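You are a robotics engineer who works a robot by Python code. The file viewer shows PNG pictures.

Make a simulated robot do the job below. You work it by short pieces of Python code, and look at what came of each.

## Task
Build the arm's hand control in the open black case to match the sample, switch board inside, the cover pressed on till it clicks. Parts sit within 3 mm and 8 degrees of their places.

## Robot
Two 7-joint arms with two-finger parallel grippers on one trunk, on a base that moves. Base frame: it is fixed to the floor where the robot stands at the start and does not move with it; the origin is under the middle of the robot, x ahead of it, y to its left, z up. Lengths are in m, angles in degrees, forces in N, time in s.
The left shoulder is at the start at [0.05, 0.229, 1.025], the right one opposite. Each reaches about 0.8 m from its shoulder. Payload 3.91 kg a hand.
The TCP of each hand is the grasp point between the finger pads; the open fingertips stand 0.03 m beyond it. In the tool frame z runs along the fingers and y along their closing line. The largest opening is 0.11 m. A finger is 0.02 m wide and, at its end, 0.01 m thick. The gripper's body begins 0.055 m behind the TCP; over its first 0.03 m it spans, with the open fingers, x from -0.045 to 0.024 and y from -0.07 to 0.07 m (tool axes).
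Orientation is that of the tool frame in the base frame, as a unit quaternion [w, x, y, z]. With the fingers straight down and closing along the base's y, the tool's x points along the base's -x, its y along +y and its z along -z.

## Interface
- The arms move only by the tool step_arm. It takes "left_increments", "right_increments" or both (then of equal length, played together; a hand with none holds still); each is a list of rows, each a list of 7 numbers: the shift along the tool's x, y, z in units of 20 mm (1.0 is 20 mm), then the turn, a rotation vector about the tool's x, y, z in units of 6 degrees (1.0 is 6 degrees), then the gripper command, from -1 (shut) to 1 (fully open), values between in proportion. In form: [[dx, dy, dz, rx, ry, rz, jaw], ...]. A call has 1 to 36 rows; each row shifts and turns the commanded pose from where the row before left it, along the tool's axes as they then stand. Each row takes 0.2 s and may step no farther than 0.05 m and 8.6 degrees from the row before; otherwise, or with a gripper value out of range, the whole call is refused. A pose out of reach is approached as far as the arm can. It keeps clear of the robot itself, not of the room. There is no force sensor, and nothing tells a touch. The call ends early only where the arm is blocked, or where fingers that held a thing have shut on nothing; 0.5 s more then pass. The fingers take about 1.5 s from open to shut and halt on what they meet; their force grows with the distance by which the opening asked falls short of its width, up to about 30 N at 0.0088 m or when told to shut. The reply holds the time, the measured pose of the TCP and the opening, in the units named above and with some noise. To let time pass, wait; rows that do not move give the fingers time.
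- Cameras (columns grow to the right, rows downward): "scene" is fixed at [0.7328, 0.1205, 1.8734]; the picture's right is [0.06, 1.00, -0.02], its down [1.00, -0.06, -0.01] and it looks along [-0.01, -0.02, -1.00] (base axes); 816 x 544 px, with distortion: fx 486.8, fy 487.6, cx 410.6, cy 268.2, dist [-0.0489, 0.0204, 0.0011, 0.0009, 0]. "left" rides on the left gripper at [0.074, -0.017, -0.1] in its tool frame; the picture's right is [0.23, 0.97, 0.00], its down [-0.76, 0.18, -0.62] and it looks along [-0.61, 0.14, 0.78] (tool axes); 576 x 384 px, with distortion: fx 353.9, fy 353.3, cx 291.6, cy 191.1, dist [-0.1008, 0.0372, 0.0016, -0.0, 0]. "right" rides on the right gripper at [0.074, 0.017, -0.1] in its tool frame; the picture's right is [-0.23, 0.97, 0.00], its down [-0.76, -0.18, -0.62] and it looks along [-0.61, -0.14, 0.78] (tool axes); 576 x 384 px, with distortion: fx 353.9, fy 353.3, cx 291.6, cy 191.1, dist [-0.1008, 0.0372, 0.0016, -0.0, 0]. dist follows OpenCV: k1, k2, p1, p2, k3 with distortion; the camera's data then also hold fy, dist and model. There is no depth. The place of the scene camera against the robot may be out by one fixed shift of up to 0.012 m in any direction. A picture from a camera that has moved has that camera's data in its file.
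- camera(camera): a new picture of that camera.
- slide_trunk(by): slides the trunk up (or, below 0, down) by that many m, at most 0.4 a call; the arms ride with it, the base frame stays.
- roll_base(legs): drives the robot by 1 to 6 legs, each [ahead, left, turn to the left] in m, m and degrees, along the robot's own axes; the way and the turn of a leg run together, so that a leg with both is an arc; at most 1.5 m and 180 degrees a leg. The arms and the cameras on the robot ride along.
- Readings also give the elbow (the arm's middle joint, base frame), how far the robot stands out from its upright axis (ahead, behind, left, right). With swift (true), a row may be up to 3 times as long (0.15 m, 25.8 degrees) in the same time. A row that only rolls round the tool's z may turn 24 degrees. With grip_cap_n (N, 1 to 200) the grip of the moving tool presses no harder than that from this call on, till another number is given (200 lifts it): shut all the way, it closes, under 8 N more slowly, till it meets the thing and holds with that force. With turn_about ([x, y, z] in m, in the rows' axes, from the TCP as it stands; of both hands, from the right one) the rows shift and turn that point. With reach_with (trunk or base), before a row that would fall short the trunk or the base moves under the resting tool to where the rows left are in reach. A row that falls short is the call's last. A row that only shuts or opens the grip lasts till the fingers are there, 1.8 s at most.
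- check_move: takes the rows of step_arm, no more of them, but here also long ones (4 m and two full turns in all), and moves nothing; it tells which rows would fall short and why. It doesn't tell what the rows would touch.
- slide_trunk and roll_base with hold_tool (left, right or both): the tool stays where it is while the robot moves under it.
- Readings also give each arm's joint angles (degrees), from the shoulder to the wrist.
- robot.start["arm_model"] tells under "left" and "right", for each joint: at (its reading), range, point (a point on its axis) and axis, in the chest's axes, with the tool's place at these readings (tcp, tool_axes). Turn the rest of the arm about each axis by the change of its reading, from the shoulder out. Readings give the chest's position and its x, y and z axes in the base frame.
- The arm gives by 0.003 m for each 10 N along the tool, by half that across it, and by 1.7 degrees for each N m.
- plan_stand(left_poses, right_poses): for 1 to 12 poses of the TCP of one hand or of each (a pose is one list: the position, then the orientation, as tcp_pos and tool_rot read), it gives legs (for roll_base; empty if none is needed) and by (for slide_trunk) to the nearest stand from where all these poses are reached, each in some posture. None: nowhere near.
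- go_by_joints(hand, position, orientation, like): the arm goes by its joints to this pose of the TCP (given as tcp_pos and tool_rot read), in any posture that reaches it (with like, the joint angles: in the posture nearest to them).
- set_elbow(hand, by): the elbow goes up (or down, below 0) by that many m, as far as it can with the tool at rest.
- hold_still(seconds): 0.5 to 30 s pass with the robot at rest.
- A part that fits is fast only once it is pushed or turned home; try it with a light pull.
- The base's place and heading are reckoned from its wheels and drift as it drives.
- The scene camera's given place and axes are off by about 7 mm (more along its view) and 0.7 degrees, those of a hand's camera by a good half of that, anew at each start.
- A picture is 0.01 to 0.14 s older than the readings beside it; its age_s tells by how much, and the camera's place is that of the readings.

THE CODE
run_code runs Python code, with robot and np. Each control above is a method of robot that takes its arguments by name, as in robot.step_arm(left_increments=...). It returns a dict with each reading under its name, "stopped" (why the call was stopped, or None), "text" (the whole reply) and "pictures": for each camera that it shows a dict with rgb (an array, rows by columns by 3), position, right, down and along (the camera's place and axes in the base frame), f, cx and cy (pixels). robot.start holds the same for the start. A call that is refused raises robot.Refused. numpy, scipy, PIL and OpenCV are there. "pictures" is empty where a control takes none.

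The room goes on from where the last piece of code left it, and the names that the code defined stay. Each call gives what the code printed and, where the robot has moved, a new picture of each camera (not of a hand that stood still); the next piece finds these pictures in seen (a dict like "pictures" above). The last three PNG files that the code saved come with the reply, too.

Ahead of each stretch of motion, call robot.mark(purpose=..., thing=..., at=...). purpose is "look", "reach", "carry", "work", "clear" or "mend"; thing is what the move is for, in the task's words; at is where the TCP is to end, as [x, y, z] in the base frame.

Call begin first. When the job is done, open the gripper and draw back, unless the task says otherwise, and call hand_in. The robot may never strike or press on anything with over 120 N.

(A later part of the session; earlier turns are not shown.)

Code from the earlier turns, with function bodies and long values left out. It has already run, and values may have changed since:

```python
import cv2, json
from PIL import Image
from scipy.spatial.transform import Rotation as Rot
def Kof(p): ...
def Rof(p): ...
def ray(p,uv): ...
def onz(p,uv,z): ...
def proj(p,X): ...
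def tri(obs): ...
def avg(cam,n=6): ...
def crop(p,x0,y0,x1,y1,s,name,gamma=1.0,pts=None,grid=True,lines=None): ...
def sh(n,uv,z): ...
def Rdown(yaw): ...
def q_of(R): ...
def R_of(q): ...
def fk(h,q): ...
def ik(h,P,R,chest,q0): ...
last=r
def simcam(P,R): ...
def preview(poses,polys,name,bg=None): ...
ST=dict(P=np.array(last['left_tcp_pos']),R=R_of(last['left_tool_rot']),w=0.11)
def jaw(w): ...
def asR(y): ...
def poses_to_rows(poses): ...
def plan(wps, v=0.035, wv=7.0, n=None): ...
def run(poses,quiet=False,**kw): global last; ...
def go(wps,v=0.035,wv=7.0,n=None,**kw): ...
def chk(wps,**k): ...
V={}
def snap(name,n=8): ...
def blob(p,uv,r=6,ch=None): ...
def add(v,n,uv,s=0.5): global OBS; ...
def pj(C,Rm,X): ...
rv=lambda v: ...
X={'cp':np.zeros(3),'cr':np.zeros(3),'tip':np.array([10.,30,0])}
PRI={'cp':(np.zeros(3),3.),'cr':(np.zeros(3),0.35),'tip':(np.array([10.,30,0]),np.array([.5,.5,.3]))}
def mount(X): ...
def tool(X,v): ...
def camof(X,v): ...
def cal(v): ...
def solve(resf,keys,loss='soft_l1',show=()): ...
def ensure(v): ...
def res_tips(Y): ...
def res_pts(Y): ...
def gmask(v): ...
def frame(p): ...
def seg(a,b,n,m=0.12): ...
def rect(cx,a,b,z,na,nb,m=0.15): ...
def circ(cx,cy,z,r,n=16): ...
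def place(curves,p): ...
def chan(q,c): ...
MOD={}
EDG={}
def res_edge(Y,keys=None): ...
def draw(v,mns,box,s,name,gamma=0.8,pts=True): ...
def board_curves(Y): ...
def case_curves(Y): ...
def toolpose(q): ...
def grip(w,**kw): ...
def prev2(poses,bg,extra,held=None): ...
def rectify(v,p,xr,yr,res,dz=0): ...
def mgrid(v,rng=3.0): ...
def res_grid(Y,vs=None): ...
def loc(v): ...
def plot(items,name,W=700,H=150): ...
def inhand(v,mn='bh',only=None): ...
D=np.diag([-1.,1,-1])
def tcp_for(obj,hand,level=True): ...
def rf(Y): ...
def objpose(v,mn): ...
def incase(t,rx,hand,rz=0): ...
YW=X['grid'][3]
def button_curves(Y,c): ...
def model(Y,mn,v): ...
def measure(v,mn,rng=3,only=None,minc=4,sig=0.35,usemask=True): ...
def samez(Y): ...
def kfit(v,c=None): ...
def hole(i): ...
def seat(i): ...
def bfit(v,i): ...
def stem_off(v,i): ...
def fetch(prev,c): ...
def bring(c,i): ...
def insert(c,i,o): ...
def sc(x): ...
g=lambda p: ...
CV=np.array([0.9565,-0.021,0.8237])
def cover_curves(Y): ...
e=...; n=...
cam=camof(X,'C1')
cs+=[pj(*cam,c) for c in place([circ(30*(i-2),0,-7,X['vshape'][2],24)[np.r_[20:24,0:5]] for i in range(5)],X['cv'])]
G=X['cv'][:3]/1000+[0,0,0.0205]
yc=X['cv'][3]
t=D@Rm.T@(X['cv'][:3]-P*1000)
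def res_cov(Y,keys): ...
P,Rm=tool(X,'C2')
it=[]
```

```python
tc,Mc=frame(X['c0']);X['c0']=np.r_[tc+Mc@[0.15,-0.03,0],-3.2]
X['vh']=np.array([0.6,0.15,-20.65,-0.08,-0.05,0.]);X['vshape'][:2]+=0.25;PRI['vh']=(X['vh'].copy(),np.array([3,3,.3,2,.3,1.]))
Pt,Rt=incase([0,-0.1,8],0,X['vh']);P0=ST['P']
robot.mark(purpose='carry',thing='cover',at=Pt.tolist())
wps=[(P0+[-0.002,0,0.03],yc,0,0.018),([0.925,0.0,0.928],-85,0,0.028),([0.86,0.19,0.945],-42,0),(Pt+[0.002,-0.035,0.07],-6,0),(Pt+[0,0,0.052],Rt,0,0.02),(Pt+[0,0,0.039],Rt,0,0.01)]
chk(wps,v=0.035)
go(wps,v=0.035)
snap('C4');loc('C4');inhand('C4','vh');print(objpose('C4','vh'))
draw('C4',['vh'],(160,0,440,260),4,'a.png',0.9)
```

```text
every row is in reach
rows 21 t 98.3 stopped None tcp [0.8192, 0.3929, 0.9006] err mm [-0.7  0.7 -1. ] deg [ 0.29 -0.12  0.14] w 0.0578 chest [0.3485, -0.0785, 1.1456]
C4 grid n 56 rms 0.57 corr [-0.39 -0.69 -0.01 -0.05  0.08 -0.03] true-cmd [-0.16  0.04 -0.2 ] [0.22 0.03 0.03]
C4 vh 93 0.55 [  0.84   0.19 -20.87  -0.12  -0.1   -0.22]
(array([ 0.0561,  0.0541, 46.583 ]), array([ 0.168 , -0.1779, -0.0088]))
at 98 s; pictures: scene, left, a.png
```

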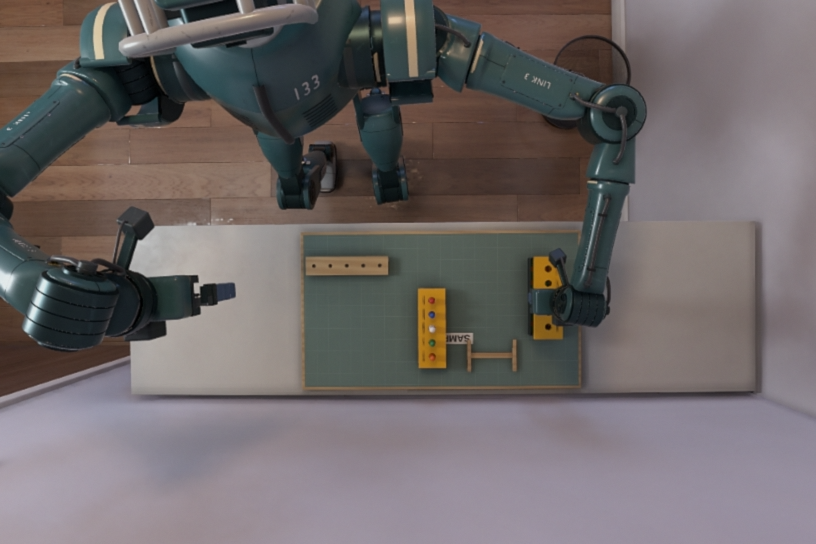

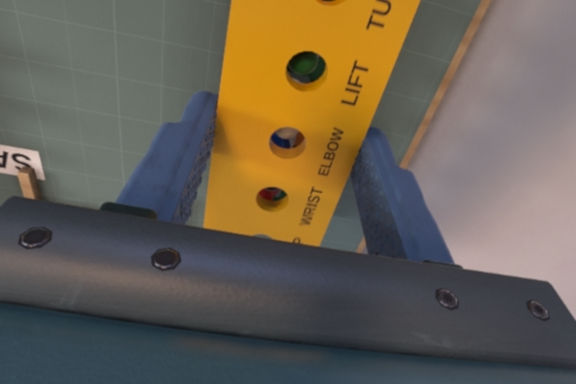

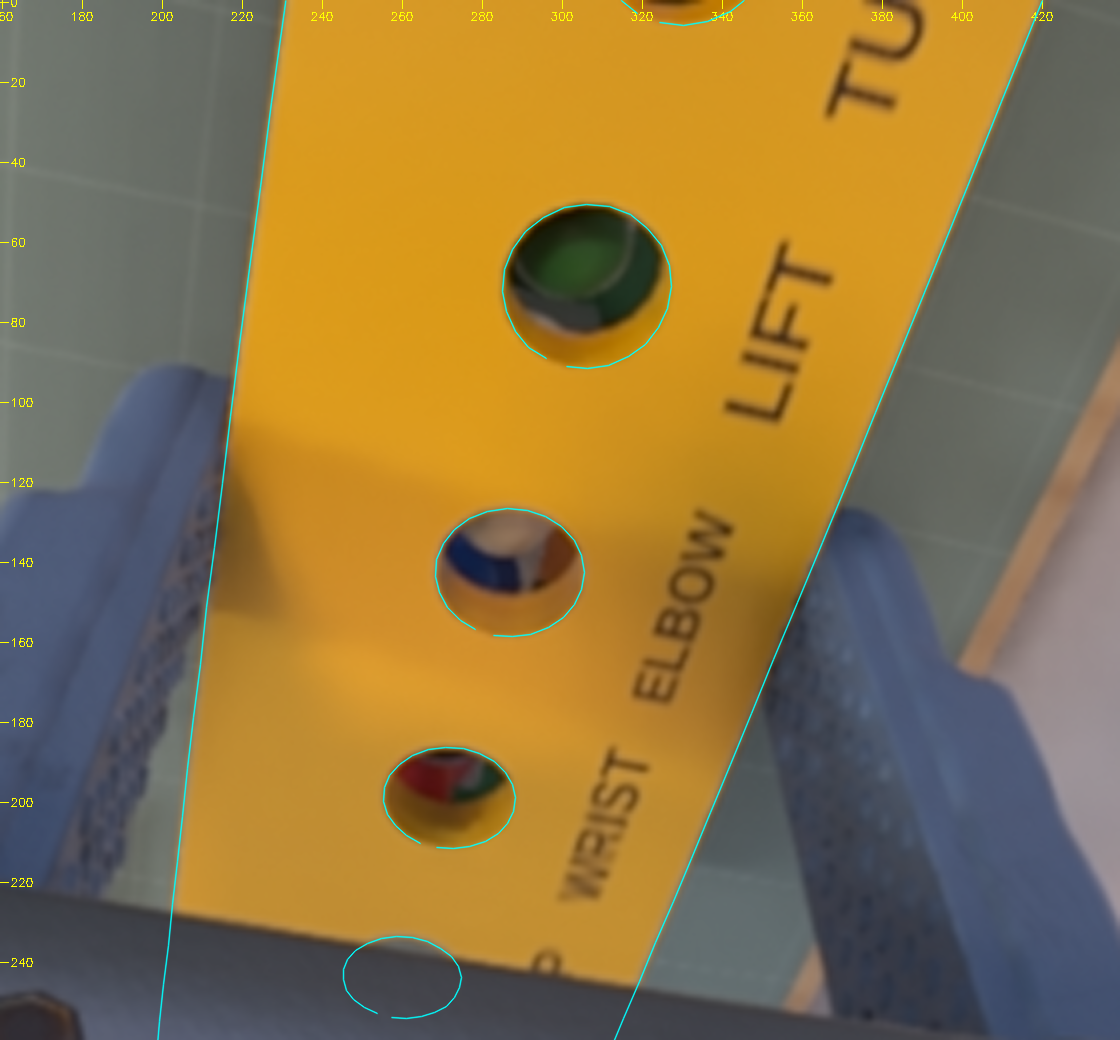

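```python
P0=ST['P'].copy();Rt=rv([-0.15,0.1,0])@ST['R']
go([(P0+[0.0001,-0.0003,-0.010],Rt,0),(P0+[0,-0.0001,-0.0332],Rt,0)],v=0.005)
snap('C5');loc('C5');inhand('C5','vh',only={0:None,2:None,4:None,5:range(7,18),6:range(7,18),7:range(7,18)});print(objpose('C5','vh'))
draw('C5',['vh'],(160,0,440,260),4,'a.png',0.9)
```

```text
rows 9 t 100.4 stopped None tcp [0.8207, 0.3926, 0.8682] err mm [ 0.8  0.5 -0.2] deg [-0.13  0.02  0.14] w 0.0578 chest [0.3484, -0.0785, 1.1456]
C5 grid n 52 rms 0.63 corr [-0.92 -0.64  0.15 -0.02 -0.02 -0.07] true-cmd [ 0.46 -0.02  0.41] [-0.14 -0.04  0.02]
C5 vh 52 0.57 [  0.77   0.17 -20.98  -0.11   0.23  -0.3 ]
(array([ 0.6218, -0.2876, 13.8733]), array([-0.0091, -0.2592, -0.0135]))
at 100 s; pictures: scene, left, a.png
```

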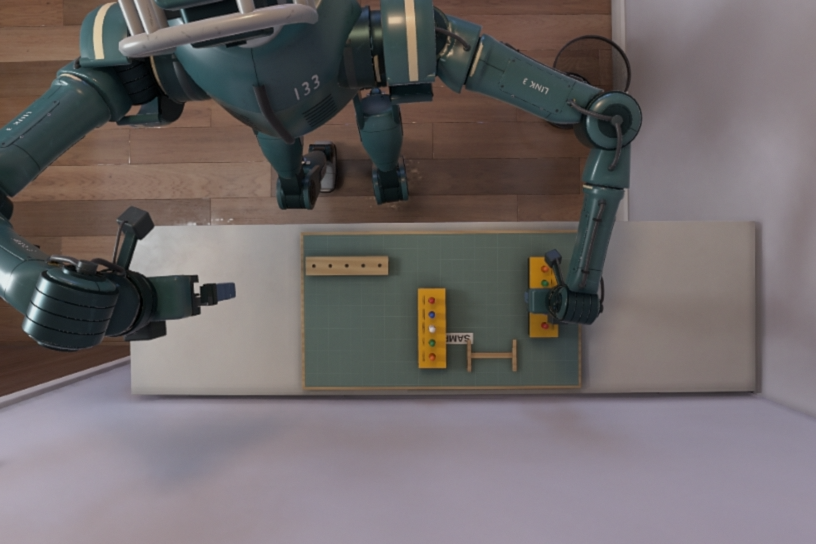

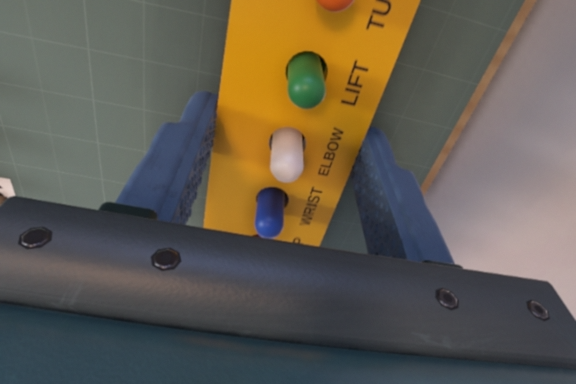

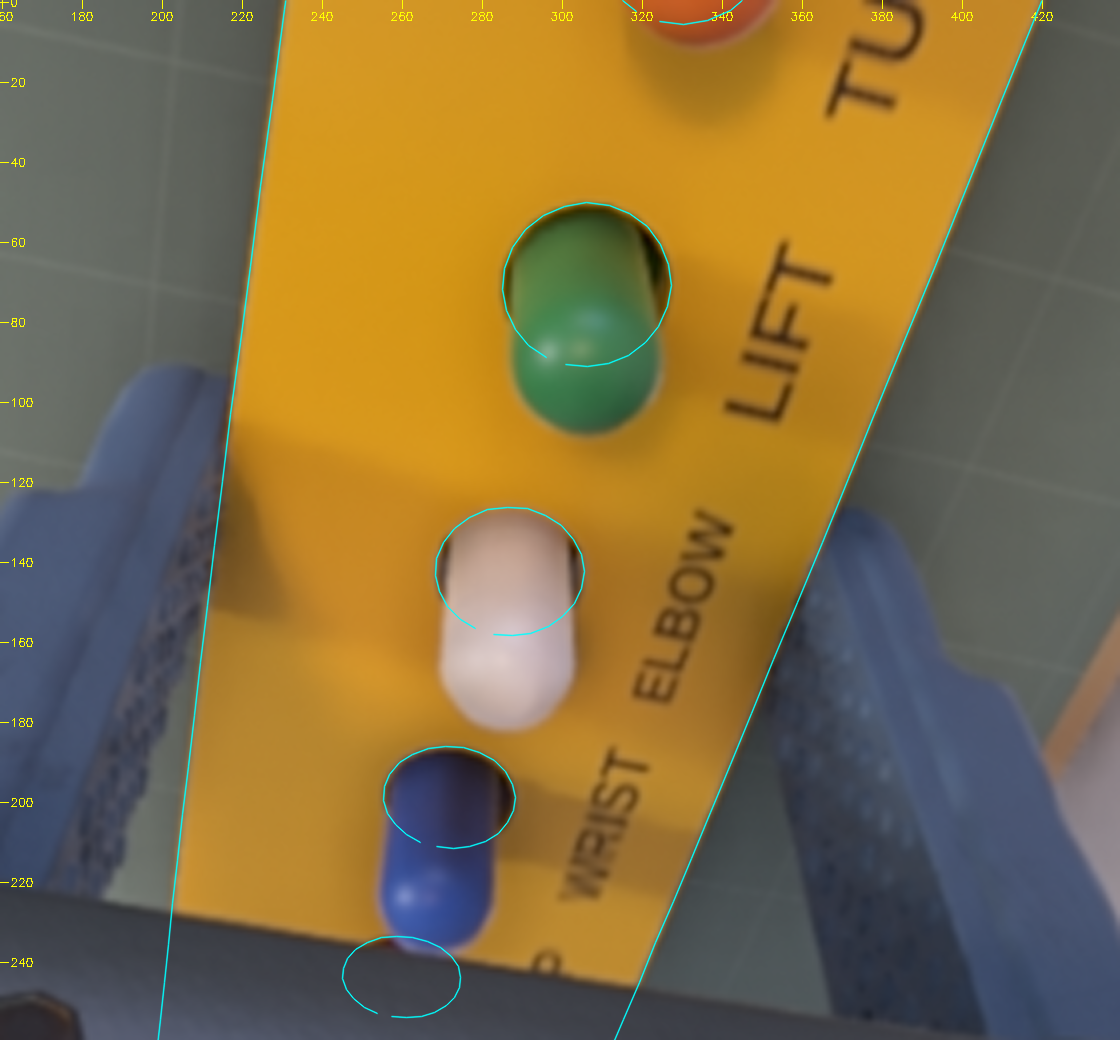

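```python
P1=ST['P']+[-0.0005,0.0003,0];Pseat=P1+[0,0,-0.0059]
robot.mark(purpose='work',thing='cover',at=Pseat.tolist())
go([(P1+[0,0,-0.001],Rt,0),(Pseat+[0,0,-0.0045],Rt,0)],v=0.0025)
VS={0:None,2:None,4:None,5:range(7,18),6:range(7,18),7:range(7,18)}
snap('C6');loc('C6');inhand('C6','vh',only=VS);print(objpose('C6','vh'))
```

```text
rows 6 t 101.8 stopped None tcp [0.82, 0.3927, 0.8644] err mm [0.6 0.3 6.4] deg [ 0.44 -0.22  0.03] w 0.0578 chest [0.3494, -0.08, 1.1459]
C6 grid n 52 rms 0.79 corr [ 0.2  -0.72 -0.17  0.    0.01  0.01] true-cmd [ 0.46 -0.32  6.1 ] [ 0.4  -0.18 -0.03]
C6 vh 51 0.79 [  0.77   0.16 -20.93  -0.11   0.25  -0.3 ]
(array([ 0.1523, -0.1155,  9.2196]), array([ 0.5586, -0.3678, -0.0594]))
at 102 s; pictures: scene, left
```

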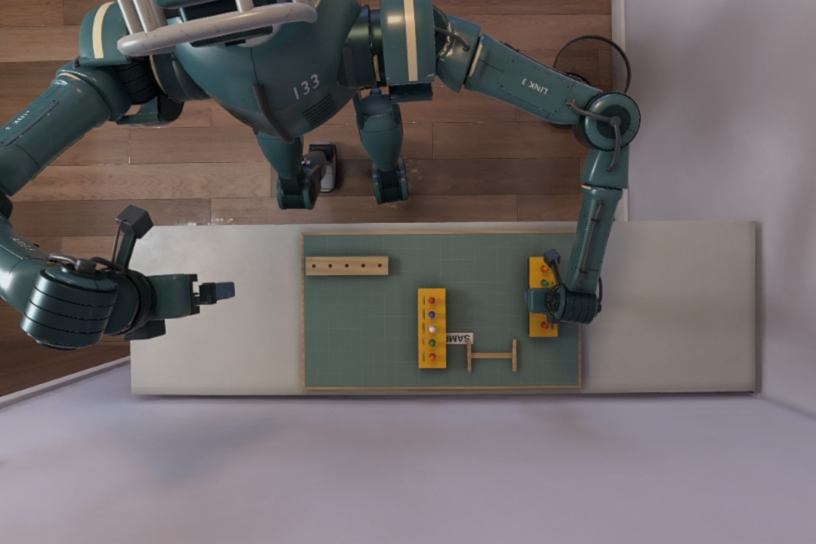

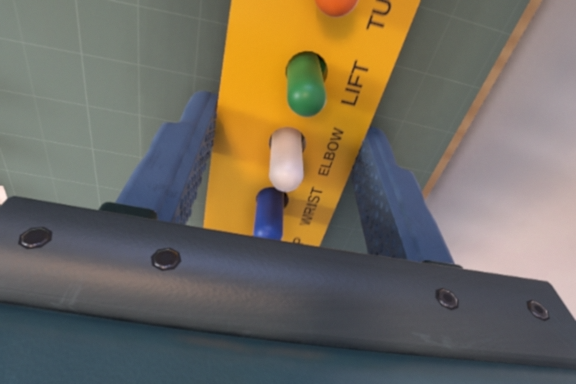

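```python
go([(Pseat+[0,0,-0.0095],Rt,0)],v=0.0025,grip_cap_n=30)
snap('C7');loc('C7');inhand('C7','vh',only=VS);print(objpose('C7','vh'))
```

```text
rows 4 t 102.8 stopped None tcp [0.8199, 0.3927, 0.8642] err mm [ 0.5  0.3 11.2] deg [ 0.78 -0.46  0.14] w 0.0574 chest [0.348, -0.0795, 1.1464]
C7 grid n 52 rms 0.74 corr [-0.86 -0.41 -0.34 -0.09 -0.01  0.02] true-cmd [ 0.38 -0.41 10.87] [ 0.64 -0.47  0.02]
C7 vh 50 0.78 [  0.77   0.16 -20.94  -0.11   0.24  -0.28]
(array([ 0.1818, -0.116 ,  8.9857]), array([ 0.8035, -0.6208, -0.0082]))
at 103 s; pictures: scene
```

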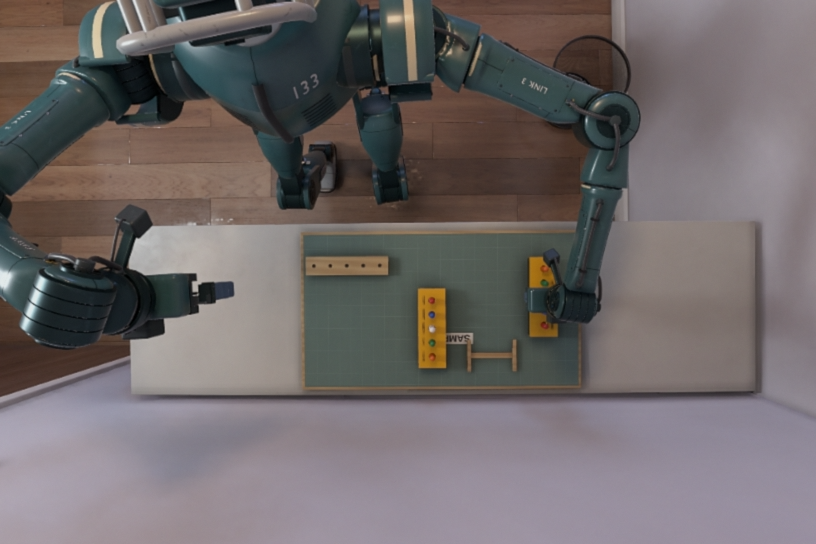

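```python
print(last['text'])
for v in['C5','C6','C7']:
    old=X['v_'+v].copy();pr=PRI['v_'+v];PRI['v_'+v]=(np.zeros(6),np.array([3,3,3,1,1,1.]))
    e=solve(lambda Y:res_grid(Y,[v]),['v_'+v],loss='cauchy',show=['v_'+v]);print('  free',e,objpose(v,'vh'));X['v_'+v]=old;PRI['v_'+v]=pr
    for i in(1,2,3):
        X['kb']=np.r_[hole(i),0];PRI['kb']=(X['kb'].copy(),np.array([3,3,.01,.01]));MOD['kb']=(button_curves,'kb',False)
        for rng in(3,1.5):
            n=measure(v,'kb',rng,only=[3,4,5]);e=solve(lambda Y:res_edge(Y,[(v,'kb')]),['kb'],loss='cauchy')
        print('   button',i,n,round(e,2),(X['kb'][:3]-hole(i)).round(2))
# sample's red button height
X['kb']=np.r_[tri([(cal('K1'),np.array((490,245))),(cal('L2'),np.array((137.5,168)))])[0]*1000-[0,0,32.7],0];PRI['kb']=(X['kb'].copy(),np.array([9,9,9,.01]))
for rng in(3,1.5):
    n=[measure(v,'kb',rng,only=[3,4,5]) for v in('K1','L2')];e=solve(lambda Y:res_edge(Y,[('K1','kb'),('L2','kb')]),['kb'],loss='cauchy',show=['kb'])
d=np.clip(128+3*(V['C7']['f32']-V['C6']['f32']),0,255).astype(np.uint8)
Image.fromarray(cv2.resize(d,None,fx=2,fy=2)).save('a.png')
crop(V['C7'],100,0,500,260,3,'b.png',0.7)
```

```text
clock: 102.8
left_tcp_pos: [0.8199, 0.3927, 0.8642]
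left_tool_rot: [0.003, 0.026, 1.0, 0.006]
left_gripper_width: 0.0574
left_joint angles: [86.5, 67.5, -102.6, 79.6, 91.0, -74.0, 8.7]
left_elbow: [0.5358, 0.4292, 1.1362]
right_tcp_pos: [0.7505, -0.184, 1.2758]
right_tool_rot: [0.002, -0.002, 1.0, 0.001]
right_gripper_width: 0.1102
right_joint angles: [128.4, 24.9, -84.4, 80.5, -56.4, 115.2, -114.7]
right_elbow: [0.6292, -0.4164, 1.3288]
left joints allow a turn about the tool's z of: [180.0, -160.0]
trunk travel left (down, up): [-0.365, 0.138]
robot x, y, heading: [0.348, -0.0783, 0.3]
stands out: [0.518, 0.295, 0.566, 0.408]
chest position: [0.348, -0.0795, 1.1464]
chest axes: [[1.0, 0.0058, 0.0018], [-0.0058, 1.0, 0.0016], [-0.0017, -0.0016, 1.0]]
v_C5 [-0.99 -0.69  0.18  0.01 -0.09 -0.07] +- [0.12 0.12 0.1  0.08 0.11 0.03]
  free 0.4883380615862413 (array([ 0.5691, -0.3315, 13.9425]), array([ 0.0328, -0.3077, -0.0124]))
   button 1 28 1.19 [ 0.57 -0.1   0.  ]
   button 2 30 1.33 [0.89 0.48 0.  ]
   button 3 21 0.22 [ 0.27 -0.17 -0.  ]
v_C6 [ 0.21 -0.73 -0.18  0.    0.02  0.01] +- [0.13 0.13 0.13 0.09 0.13 0.03]
  free 0.7576364716139513 (array([ 0.1643, -0.1326,  9.1989]), array([ 0.5475, -0.332 , -0.0576]))
   button 1 29 0.58 [ 0.6  -0.13 -0.  ]
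   button 2 30 1.47 [1.   0.46 0.  ]
   button 3 13 0.15 [ 0.84 -0.18 -0.  ]
v_C7 [-0.85 -0.37 -0.39 -0.12 -0.    0.02] +- [0.11 0.11 0.1  0.08 0.11 0.03]
  free 0.6581877317104637 (array([ 0.1852, -0.0878,  8.9398]), array([ 0.77  , -0.6202, -0.0127]))
   button 1 29 0.5 [ 0.68 -0.18 -0.  ]
   button 2 30 1.44 [1.05 0.42 0.  ]
   button 3 13 0.15 [ 0.91 -0.21 -0.  ]
kb [813.73 152.53 831.62   0.  ] +- [0.08 0.09 0.15 0.01]
kb [813.72 152.54 831.55   0.  ] +- [0.08 0.09 0.16 0.01]
at 103 s; pictures: a.png, b.png
```

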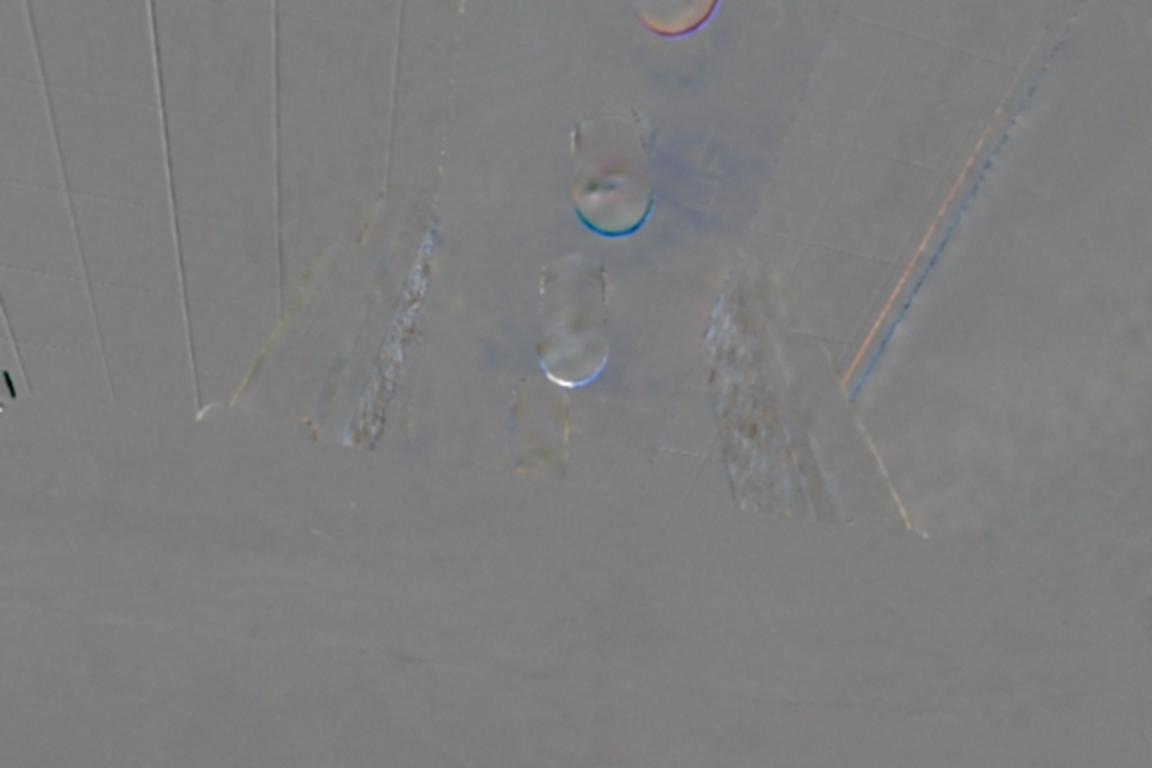

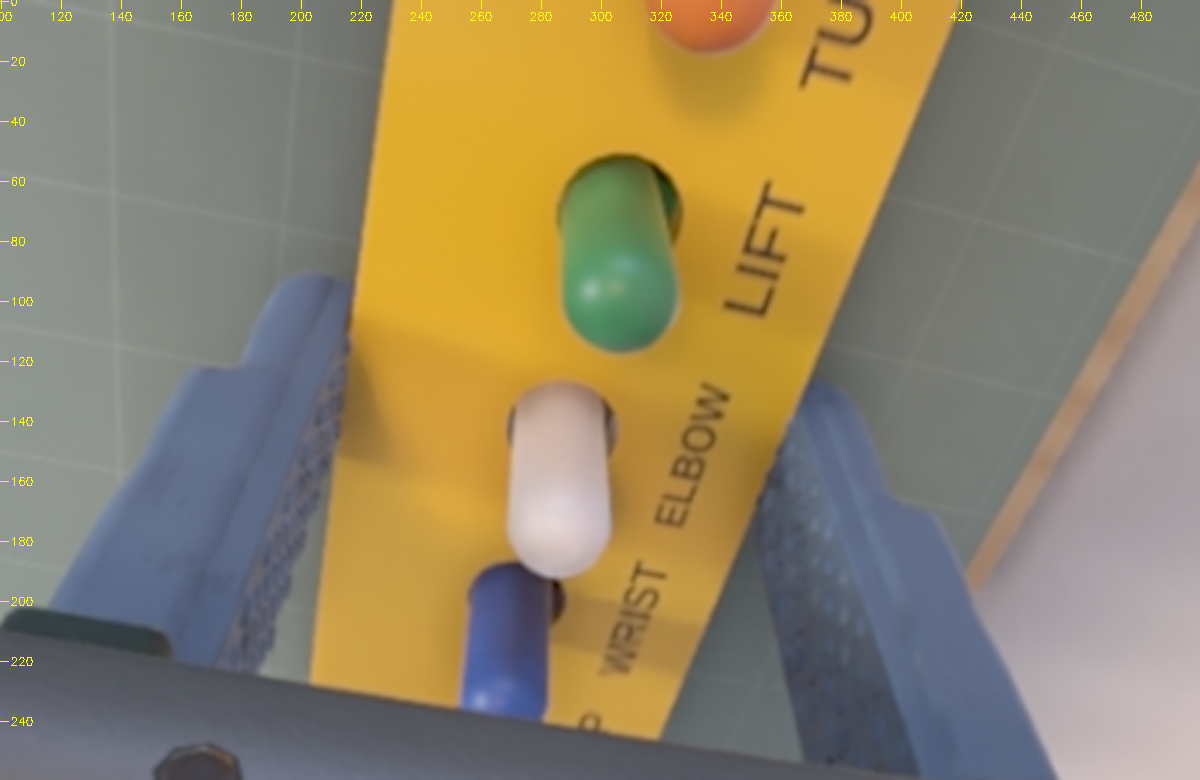

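```python
Pu=Pseat+[0,0,0.0014]
robot.mark(purpose='work',thing='cover',at=(Pu+[0,0,0.002]).tolist())
go([(Pu,Rt,0)],v=0.005)
run([(Pu,Rt,0.064),(Pu,Rt,0.064),(Pu+[0,0,0.002],Rt,0.064)])
snap('C8');P,Rm=loc('C8');print(P)
PRI['vh']=(np.array([0.6,0.15,-23,0,0,0.]),np.array([3,3,3,2,1,1.]));X['vh'][2]=-23.5;inhand('C8','vh',only=VS);print(objpose('C8','vh'))
draw('C8',['vh'],(160,0,440,260),4,'a.png',0.9)
```

```text
rows 4 t 103.9 stopped None tcp [0.82, 0.3929, 0.8646] err mm [0.6 0.5 0.7] deg [ 0.1  -0.21  0.14] w 0.0574 chest [0.349, -0.079, 1.1464]
rows 3 t 105.1 stopped None tcp [0.819, 0.3923, 0.8654] err mm [-0.4 -0.1 -0.5] deg [-0.02 -0.21  0.14] w 0.0644 chest [0.3491, -0.0789, 1.1465]
C8 grid n 49 rms 0.83 corr [ 0.32 -0.36 -0.6  -0.   -0.02 -0.08] true-cmd [ 0.2  -0.23 -0.39] [-0.01 -0.19 -0.03]
[0.8196 0.3922 0.8656]
C8 vh 55 0.66 [  1.39   0.39 -22.86  -0.13   0.47  -0.3 ]
(array([0.5303, 0.033 , 8.701 ]), array([ 0.366 , -0.3979, -0.0701]))
at 105 s; pictures: scene, left, a.png
```

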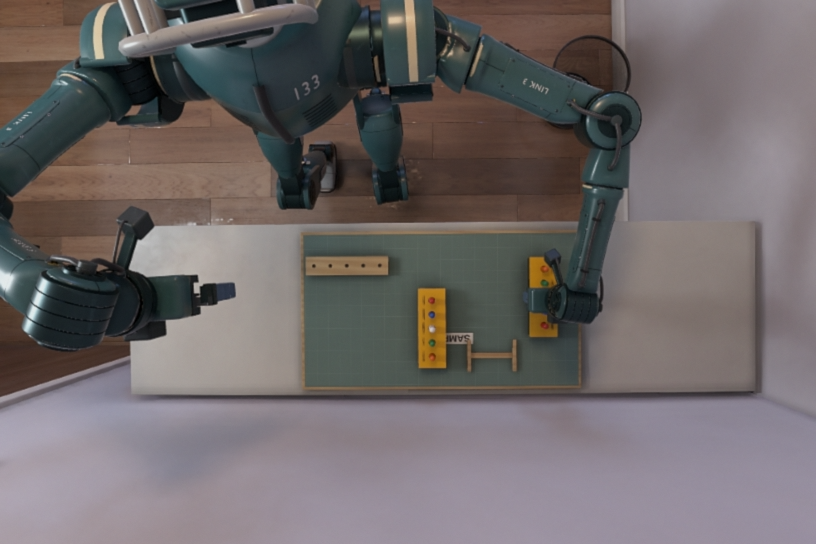

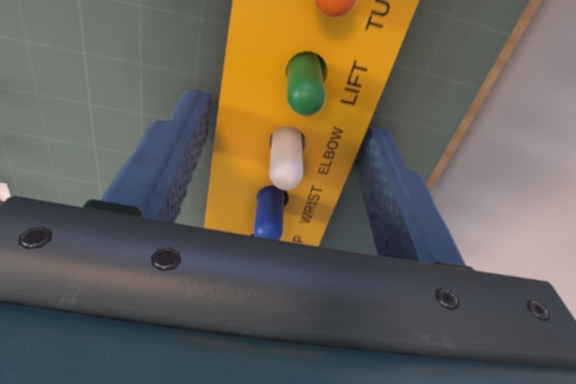

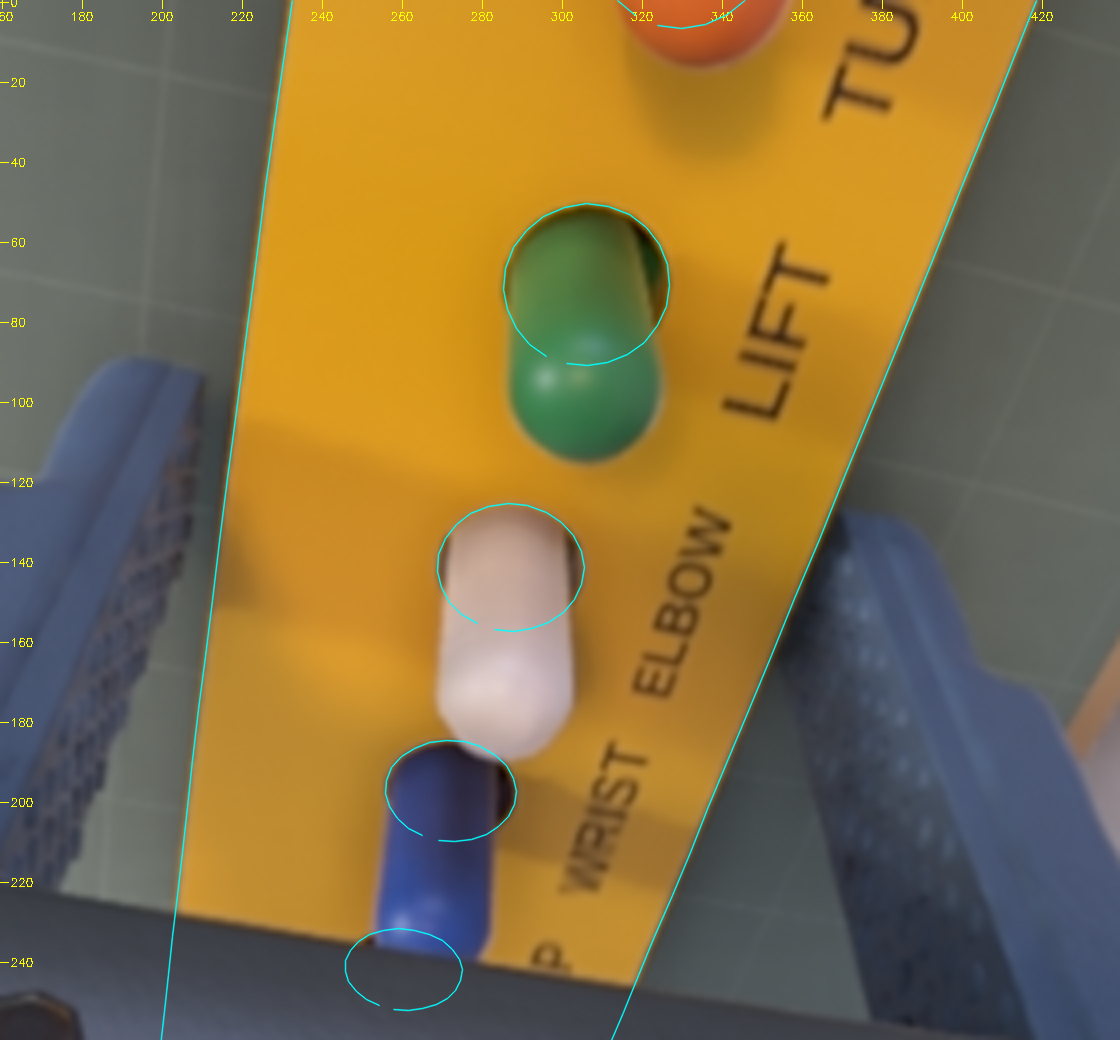

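```python
Pu2=ST['P']+[0.0003,0.0002,0.0014]
run([(Pu2,Rt,0.064),(Pu2,Rt,0.0)],grip_cap_n=30)
snap('C9');loc('C9');X['vh'][2]-=1.2;inhand('C9','vh',only=VS);print(objpose('C9','vh'))
go([(Pu2+[0,0,-0.0095],Rt,0)],v=0.0025)
snap('C10');P,Rm=loc('C10');inhand('C10','vh',only=VS);print(objpose('C10','vh'),P,tool(X,'C9')[0])
```

```text
rows 2 t 106.2 stopped None tcp [0.8194, 0.3914, 0.8672] err mm [-0.3 -1.2 -0.1] deg [-0.02 -0.21  0.14] w 0.0574 chest [0.3491, -0.0788, 1.1465]
C9 grid n 54 rms 0.56 corr [ 0.18 -0.1  -0.53 -0.01 -0.02 -0.05] true-cmd [ 0.01 -0.26 -0.06] [-0.02 -0.23 -0.02]
C9 vh 51 0.63 [  1.2    0.13 -24.36  -0.27   0.67  -0.3 ]
(array([ 0.461 , -0.0642,  8.9334]), array([ 0.5495, -0.4397, -0.2057]))
rows 6 t 107.9 stopped None tcp [0.8206, 0.3931, 0.8659] err mm [0.9 0.5 8.1] deg [-0.02 -0.21  0.14] w 0.0574 chest [0.3489, -0.0798, 1.1428]
C10 grid n 52 rms 0.59 corr [-0.73 -0.36  0.13 -0.04 -0.01 -0.04] true-cmd [ 0.25 -0.05  7.8 ] [-0.06 -0.23 -0.01]
C10 vh 45 0.65 [  1.19   0.15 -24.35  -0.24   0.57  -0.2 ]
(array([0.6816, 0.1711, 7.3026]), array([ 0.4106, -0.3416, -0.1766])) [0.82   0.3925 0.8657] [0.8197 0.3923 0.8673]
at 108 s; pictures: scene, left
```

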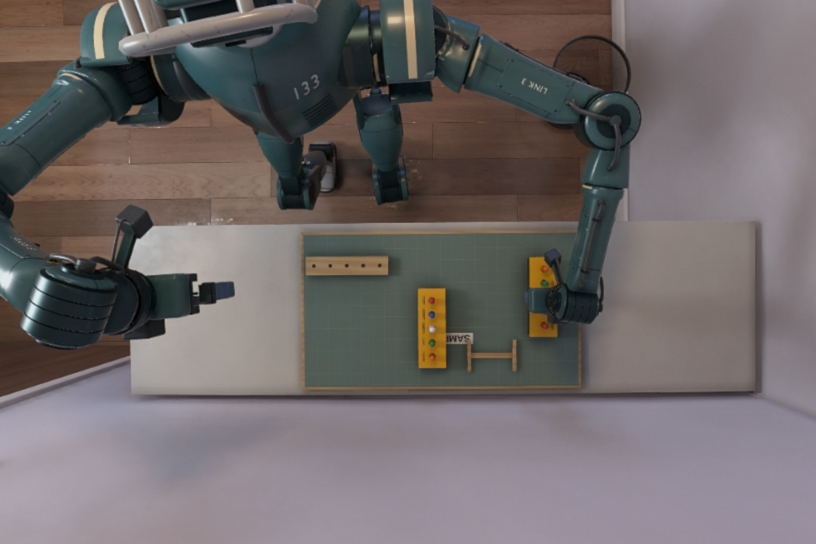

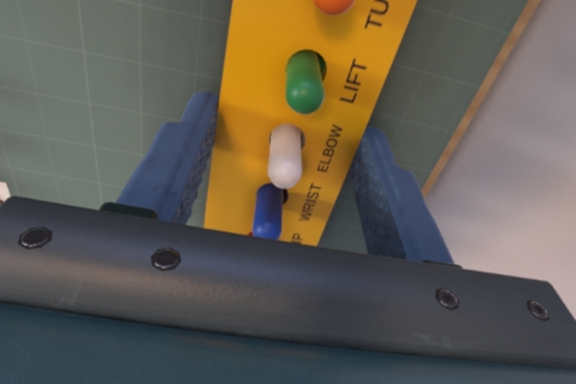

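```python
def domes(v):
    # green and white button tips, relative to the hand (and so to the held cover)
    out=[];P,Rm=tool(X,v)
    for i in(1,2):
        X['kb']=np.r_[hole(i)+[0.7,0,0],0];PRI['kb']=(X['kb'].copy(),np.array([3,3,.01,.01]))
        for rng in(5,1.5):
            measure(v,'kb',rng,only=[5]);solve(lambda Y:res_edge(Y,[(v,'kb')]),['kb'],loss='cauchy')
        out.append(pj(*camof(X,v),(X['kb'][:3]+[0,0,32.7])/1000))
    return np.array(out).round(2).tolist()
go([(Pu2+[0,0,-0.0135],Rt,0)],v=0.003)
snap('C11');P11,_=loc('C11');inhand('C11','vh',only=VS);print(objpose('C11','vh'),P11)
go([(np.r_[Pu2[:2],P11[2]+0.0027],Rt,0)],v=0.004)
snap('C12');P12,_=loc('C12');inhand('C12','vh',only=VS);print(objpose('C12','vh'),P12)
for v in['C9','C10','C11','C12']:print(v,domes(v))
```

```text
rows 3 t 108.6 stopped None tcp [0.8206, 0.3931, 0.8659] err mm [ 0.9  0.5 12.1] deg [-0.02 -0.21  0.14] w 0.0574 chest [0.3481, -0.0797, 1.1439]
C11 grid n 52 rms 0.58 corr [-0.77 -0.37  0.14 -0.03 -0.01 -0.04] true-cmd [ 0.24 -0.05 11.83] [-0.06 -0.24 -0.01]
C11 vh 45 0.66 [  1.2    0.15 -24.35  -0.25   0.58  -0.21]
(array([0.6821, 0.1777, 7.3409]), array([ 0.431 , -0.3622, -0.1732])) [0.8199 0.3925 0.8657]
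rows 6 t 110.7 stopped None tcp [0.8202, 0.3933, 0.8674] err mm [ 0.5  0.7 -1. ] deg [-0.02 -0.21  0.14] w 0.0574 chest [0.3502, -0.0779, 1.1432]
C12 grid n 53 rms 0.65 corr [-0.1  -0.79  0.81 -0.02 -0.01 -0.07] true-cmd [0.11 0.39 0.11] [-0.07 -0.16 -0.04]
C12 vh 45 0.62 [  1.18   0.15 -24.34  -0.24   0.5   -0.15]
(array([ 0.4863,  0.5924, 10.152 ]), array([ 0.3349, -0.2218, -0.2017])) [0.8198 0.393  0.8685]
C9 [[304.93, 92.85], [285.13, 170.03]]
C10 [[304.28, 94.04], [284.27, 171.96]]
C11 [[304.27, 94.12], [284.28, 171.98]]
C12 [[304.24, 94.75], [284.22, 172.52]]
at 111 s; pictures: scene, left
```

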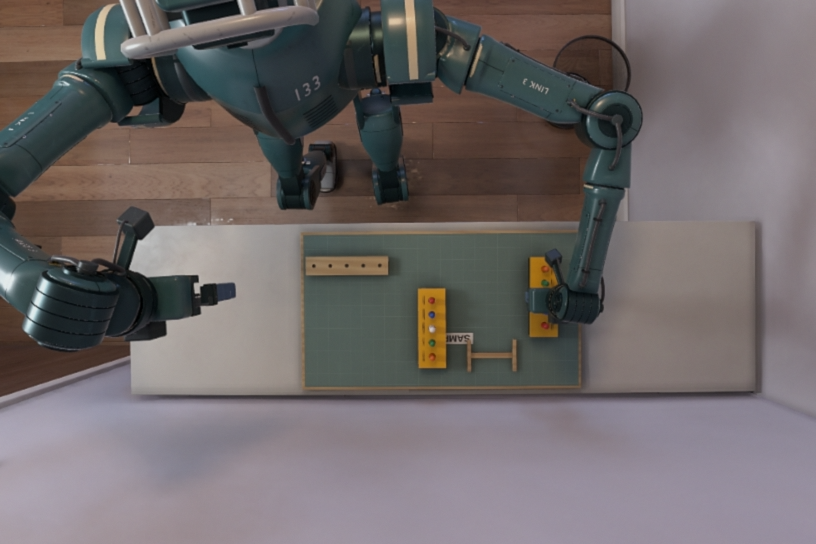

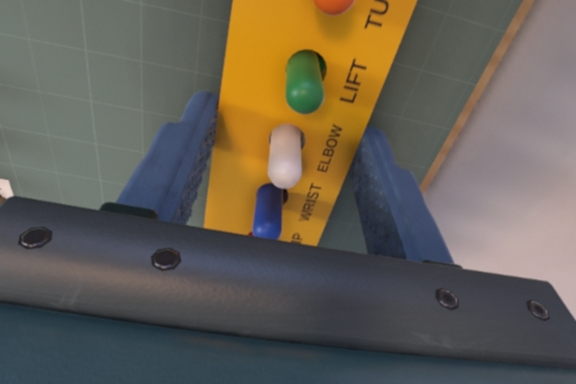

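```python
Pd=np.r_[Pu2[:2],P11[2]-0.0006]
go([(Pd,Rt,0)],v=0.003)
end=[0.70,0.29,0.985]
robot.mark(purpose='clear',thing='cover',at=end)
run([(Pd,Rt,0.072),(Pd,Rt,0.072)])
go([(Pd+[0,0,0.045],YW,0.09,0.022),(Pd+[-0.025,-0.02,0.08],YW,0.11),(end,YW,0.11)],v=0.04)
snap('F1');loc('F1')
X['cf']=np.r_[X['c0'][:2],841.3,-3.2,0,0];MOD['cf']=(cover_curves,'cf',False)
crop(V['F1'],290,20,480,250,5,'a.png',0.7)
S5=avg('scene',6);crop(S5,290,220,600,400,5,'b.png',0.8)
```

```text
rows 3 t 112.0 stopped None tcp [0.82, 0.3932, 0.8647] err mm [ 0.3  0.6 -0.4] deg [-0.02 -0.21  0.14] w 0.0574 chest [0.35, -0.078, 1.1432]
rows 2 t 113.6 stopped None tcp [0.8207, 0.3934, 0.8651] err mm [1.  0.8 0. ] deg [-0.02 -0.21  0.14] w 0.0724 chest [0.3499, -0.0781, 1.1432]
rows 9 t 115.8 stopped None tcp [0.6999, 0.2897, 0.9838] err mm [-0.1 -0.3 -1.2] deg [ 0.11 -0.    0.02] w 0.11 chest [0.3499, -0.0782, 1.1432]
F1 grid n 296 rms 0.59 corr [-0.11  0.18  0.02  0.1  -0.11 -0.02] true-cmd [ 0.21  0.37 -0.39] [ 0.23 -0.17 -0.08]
at 116 s; pictures: scene, left, a.png, b.png
```

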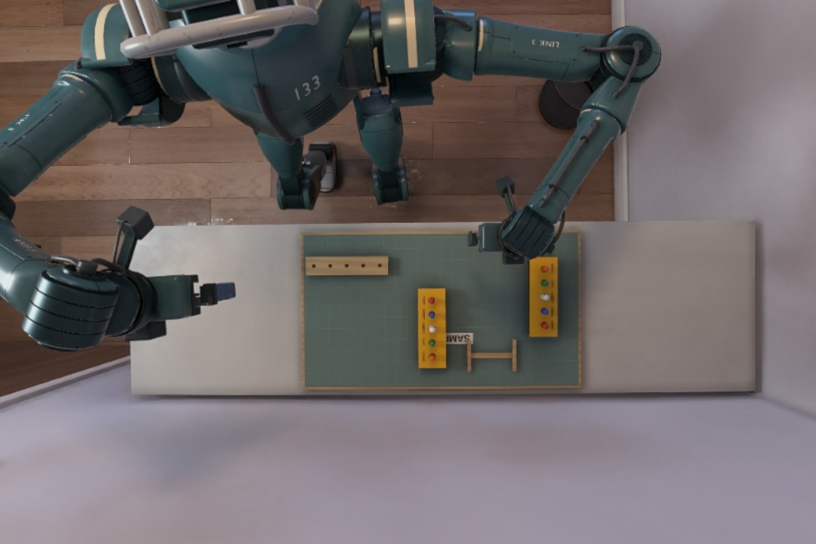

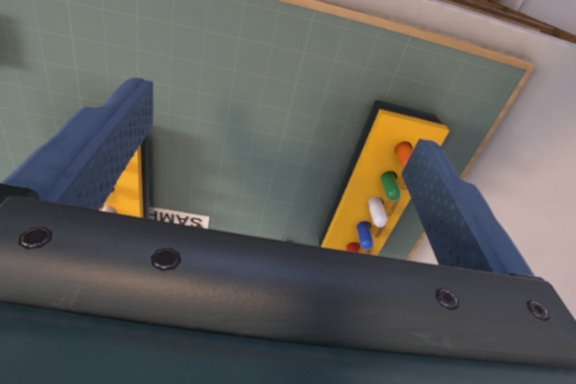

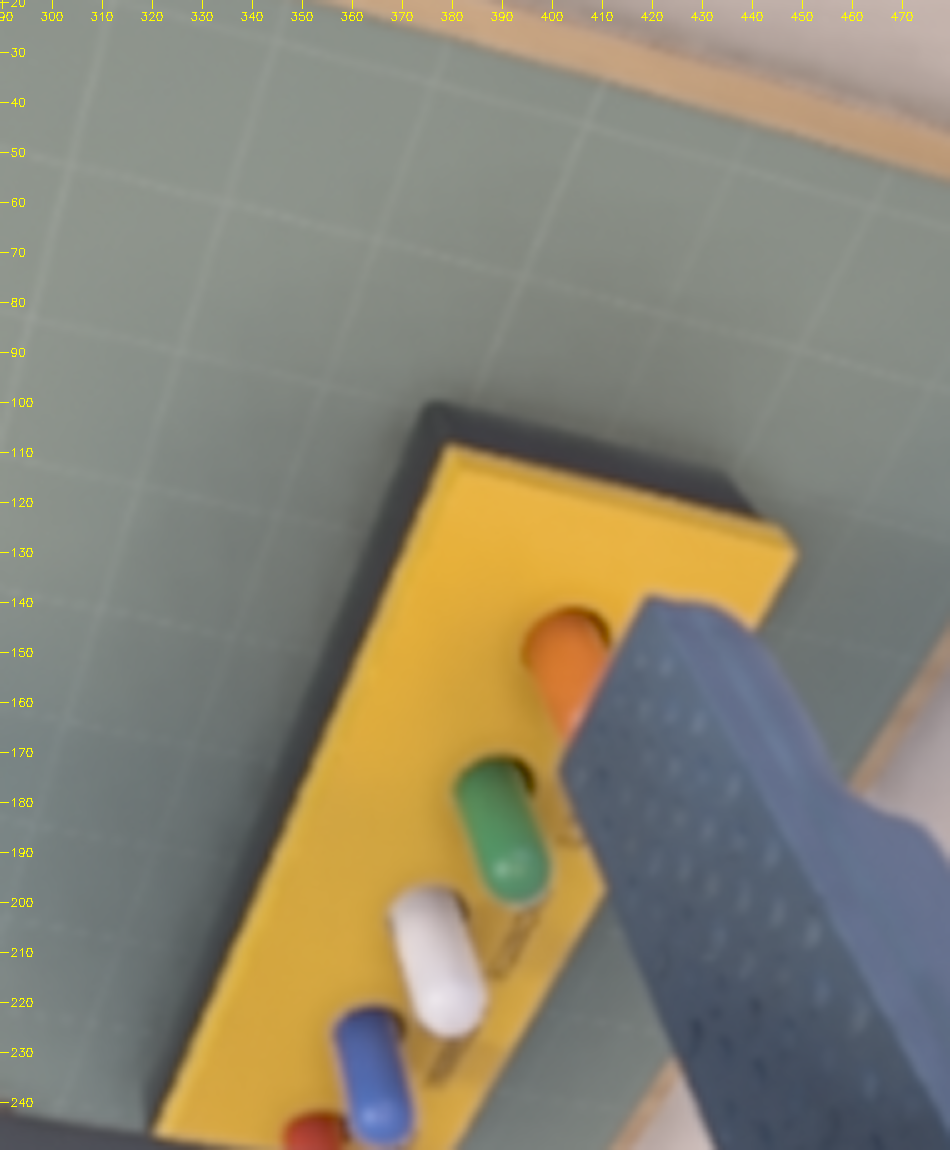

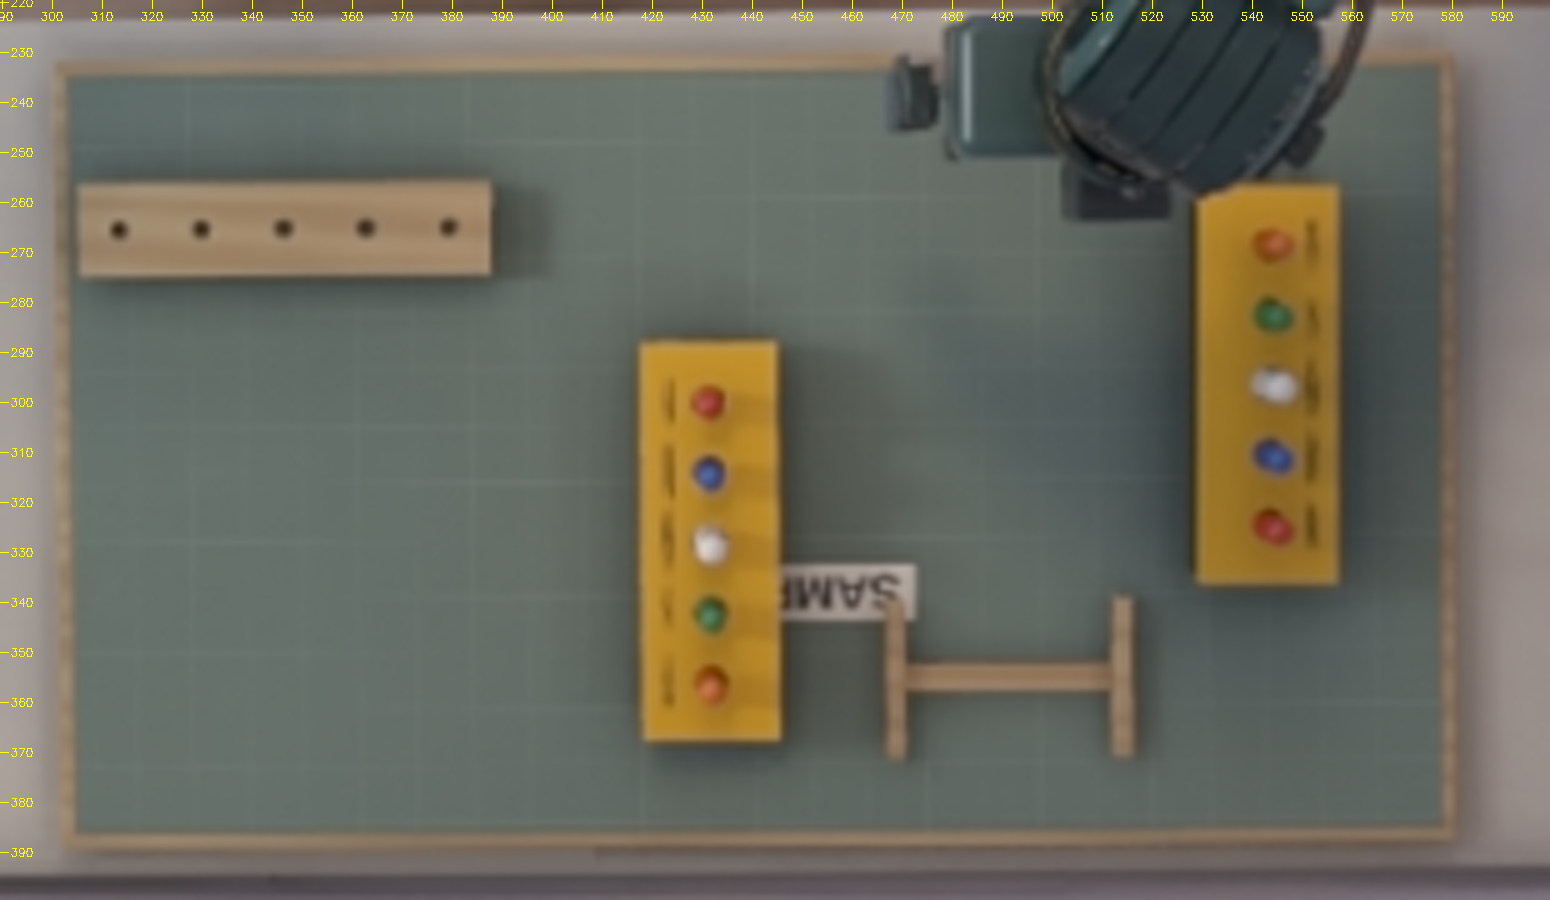

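Request:
hand_in()

```text
Handed in.
```

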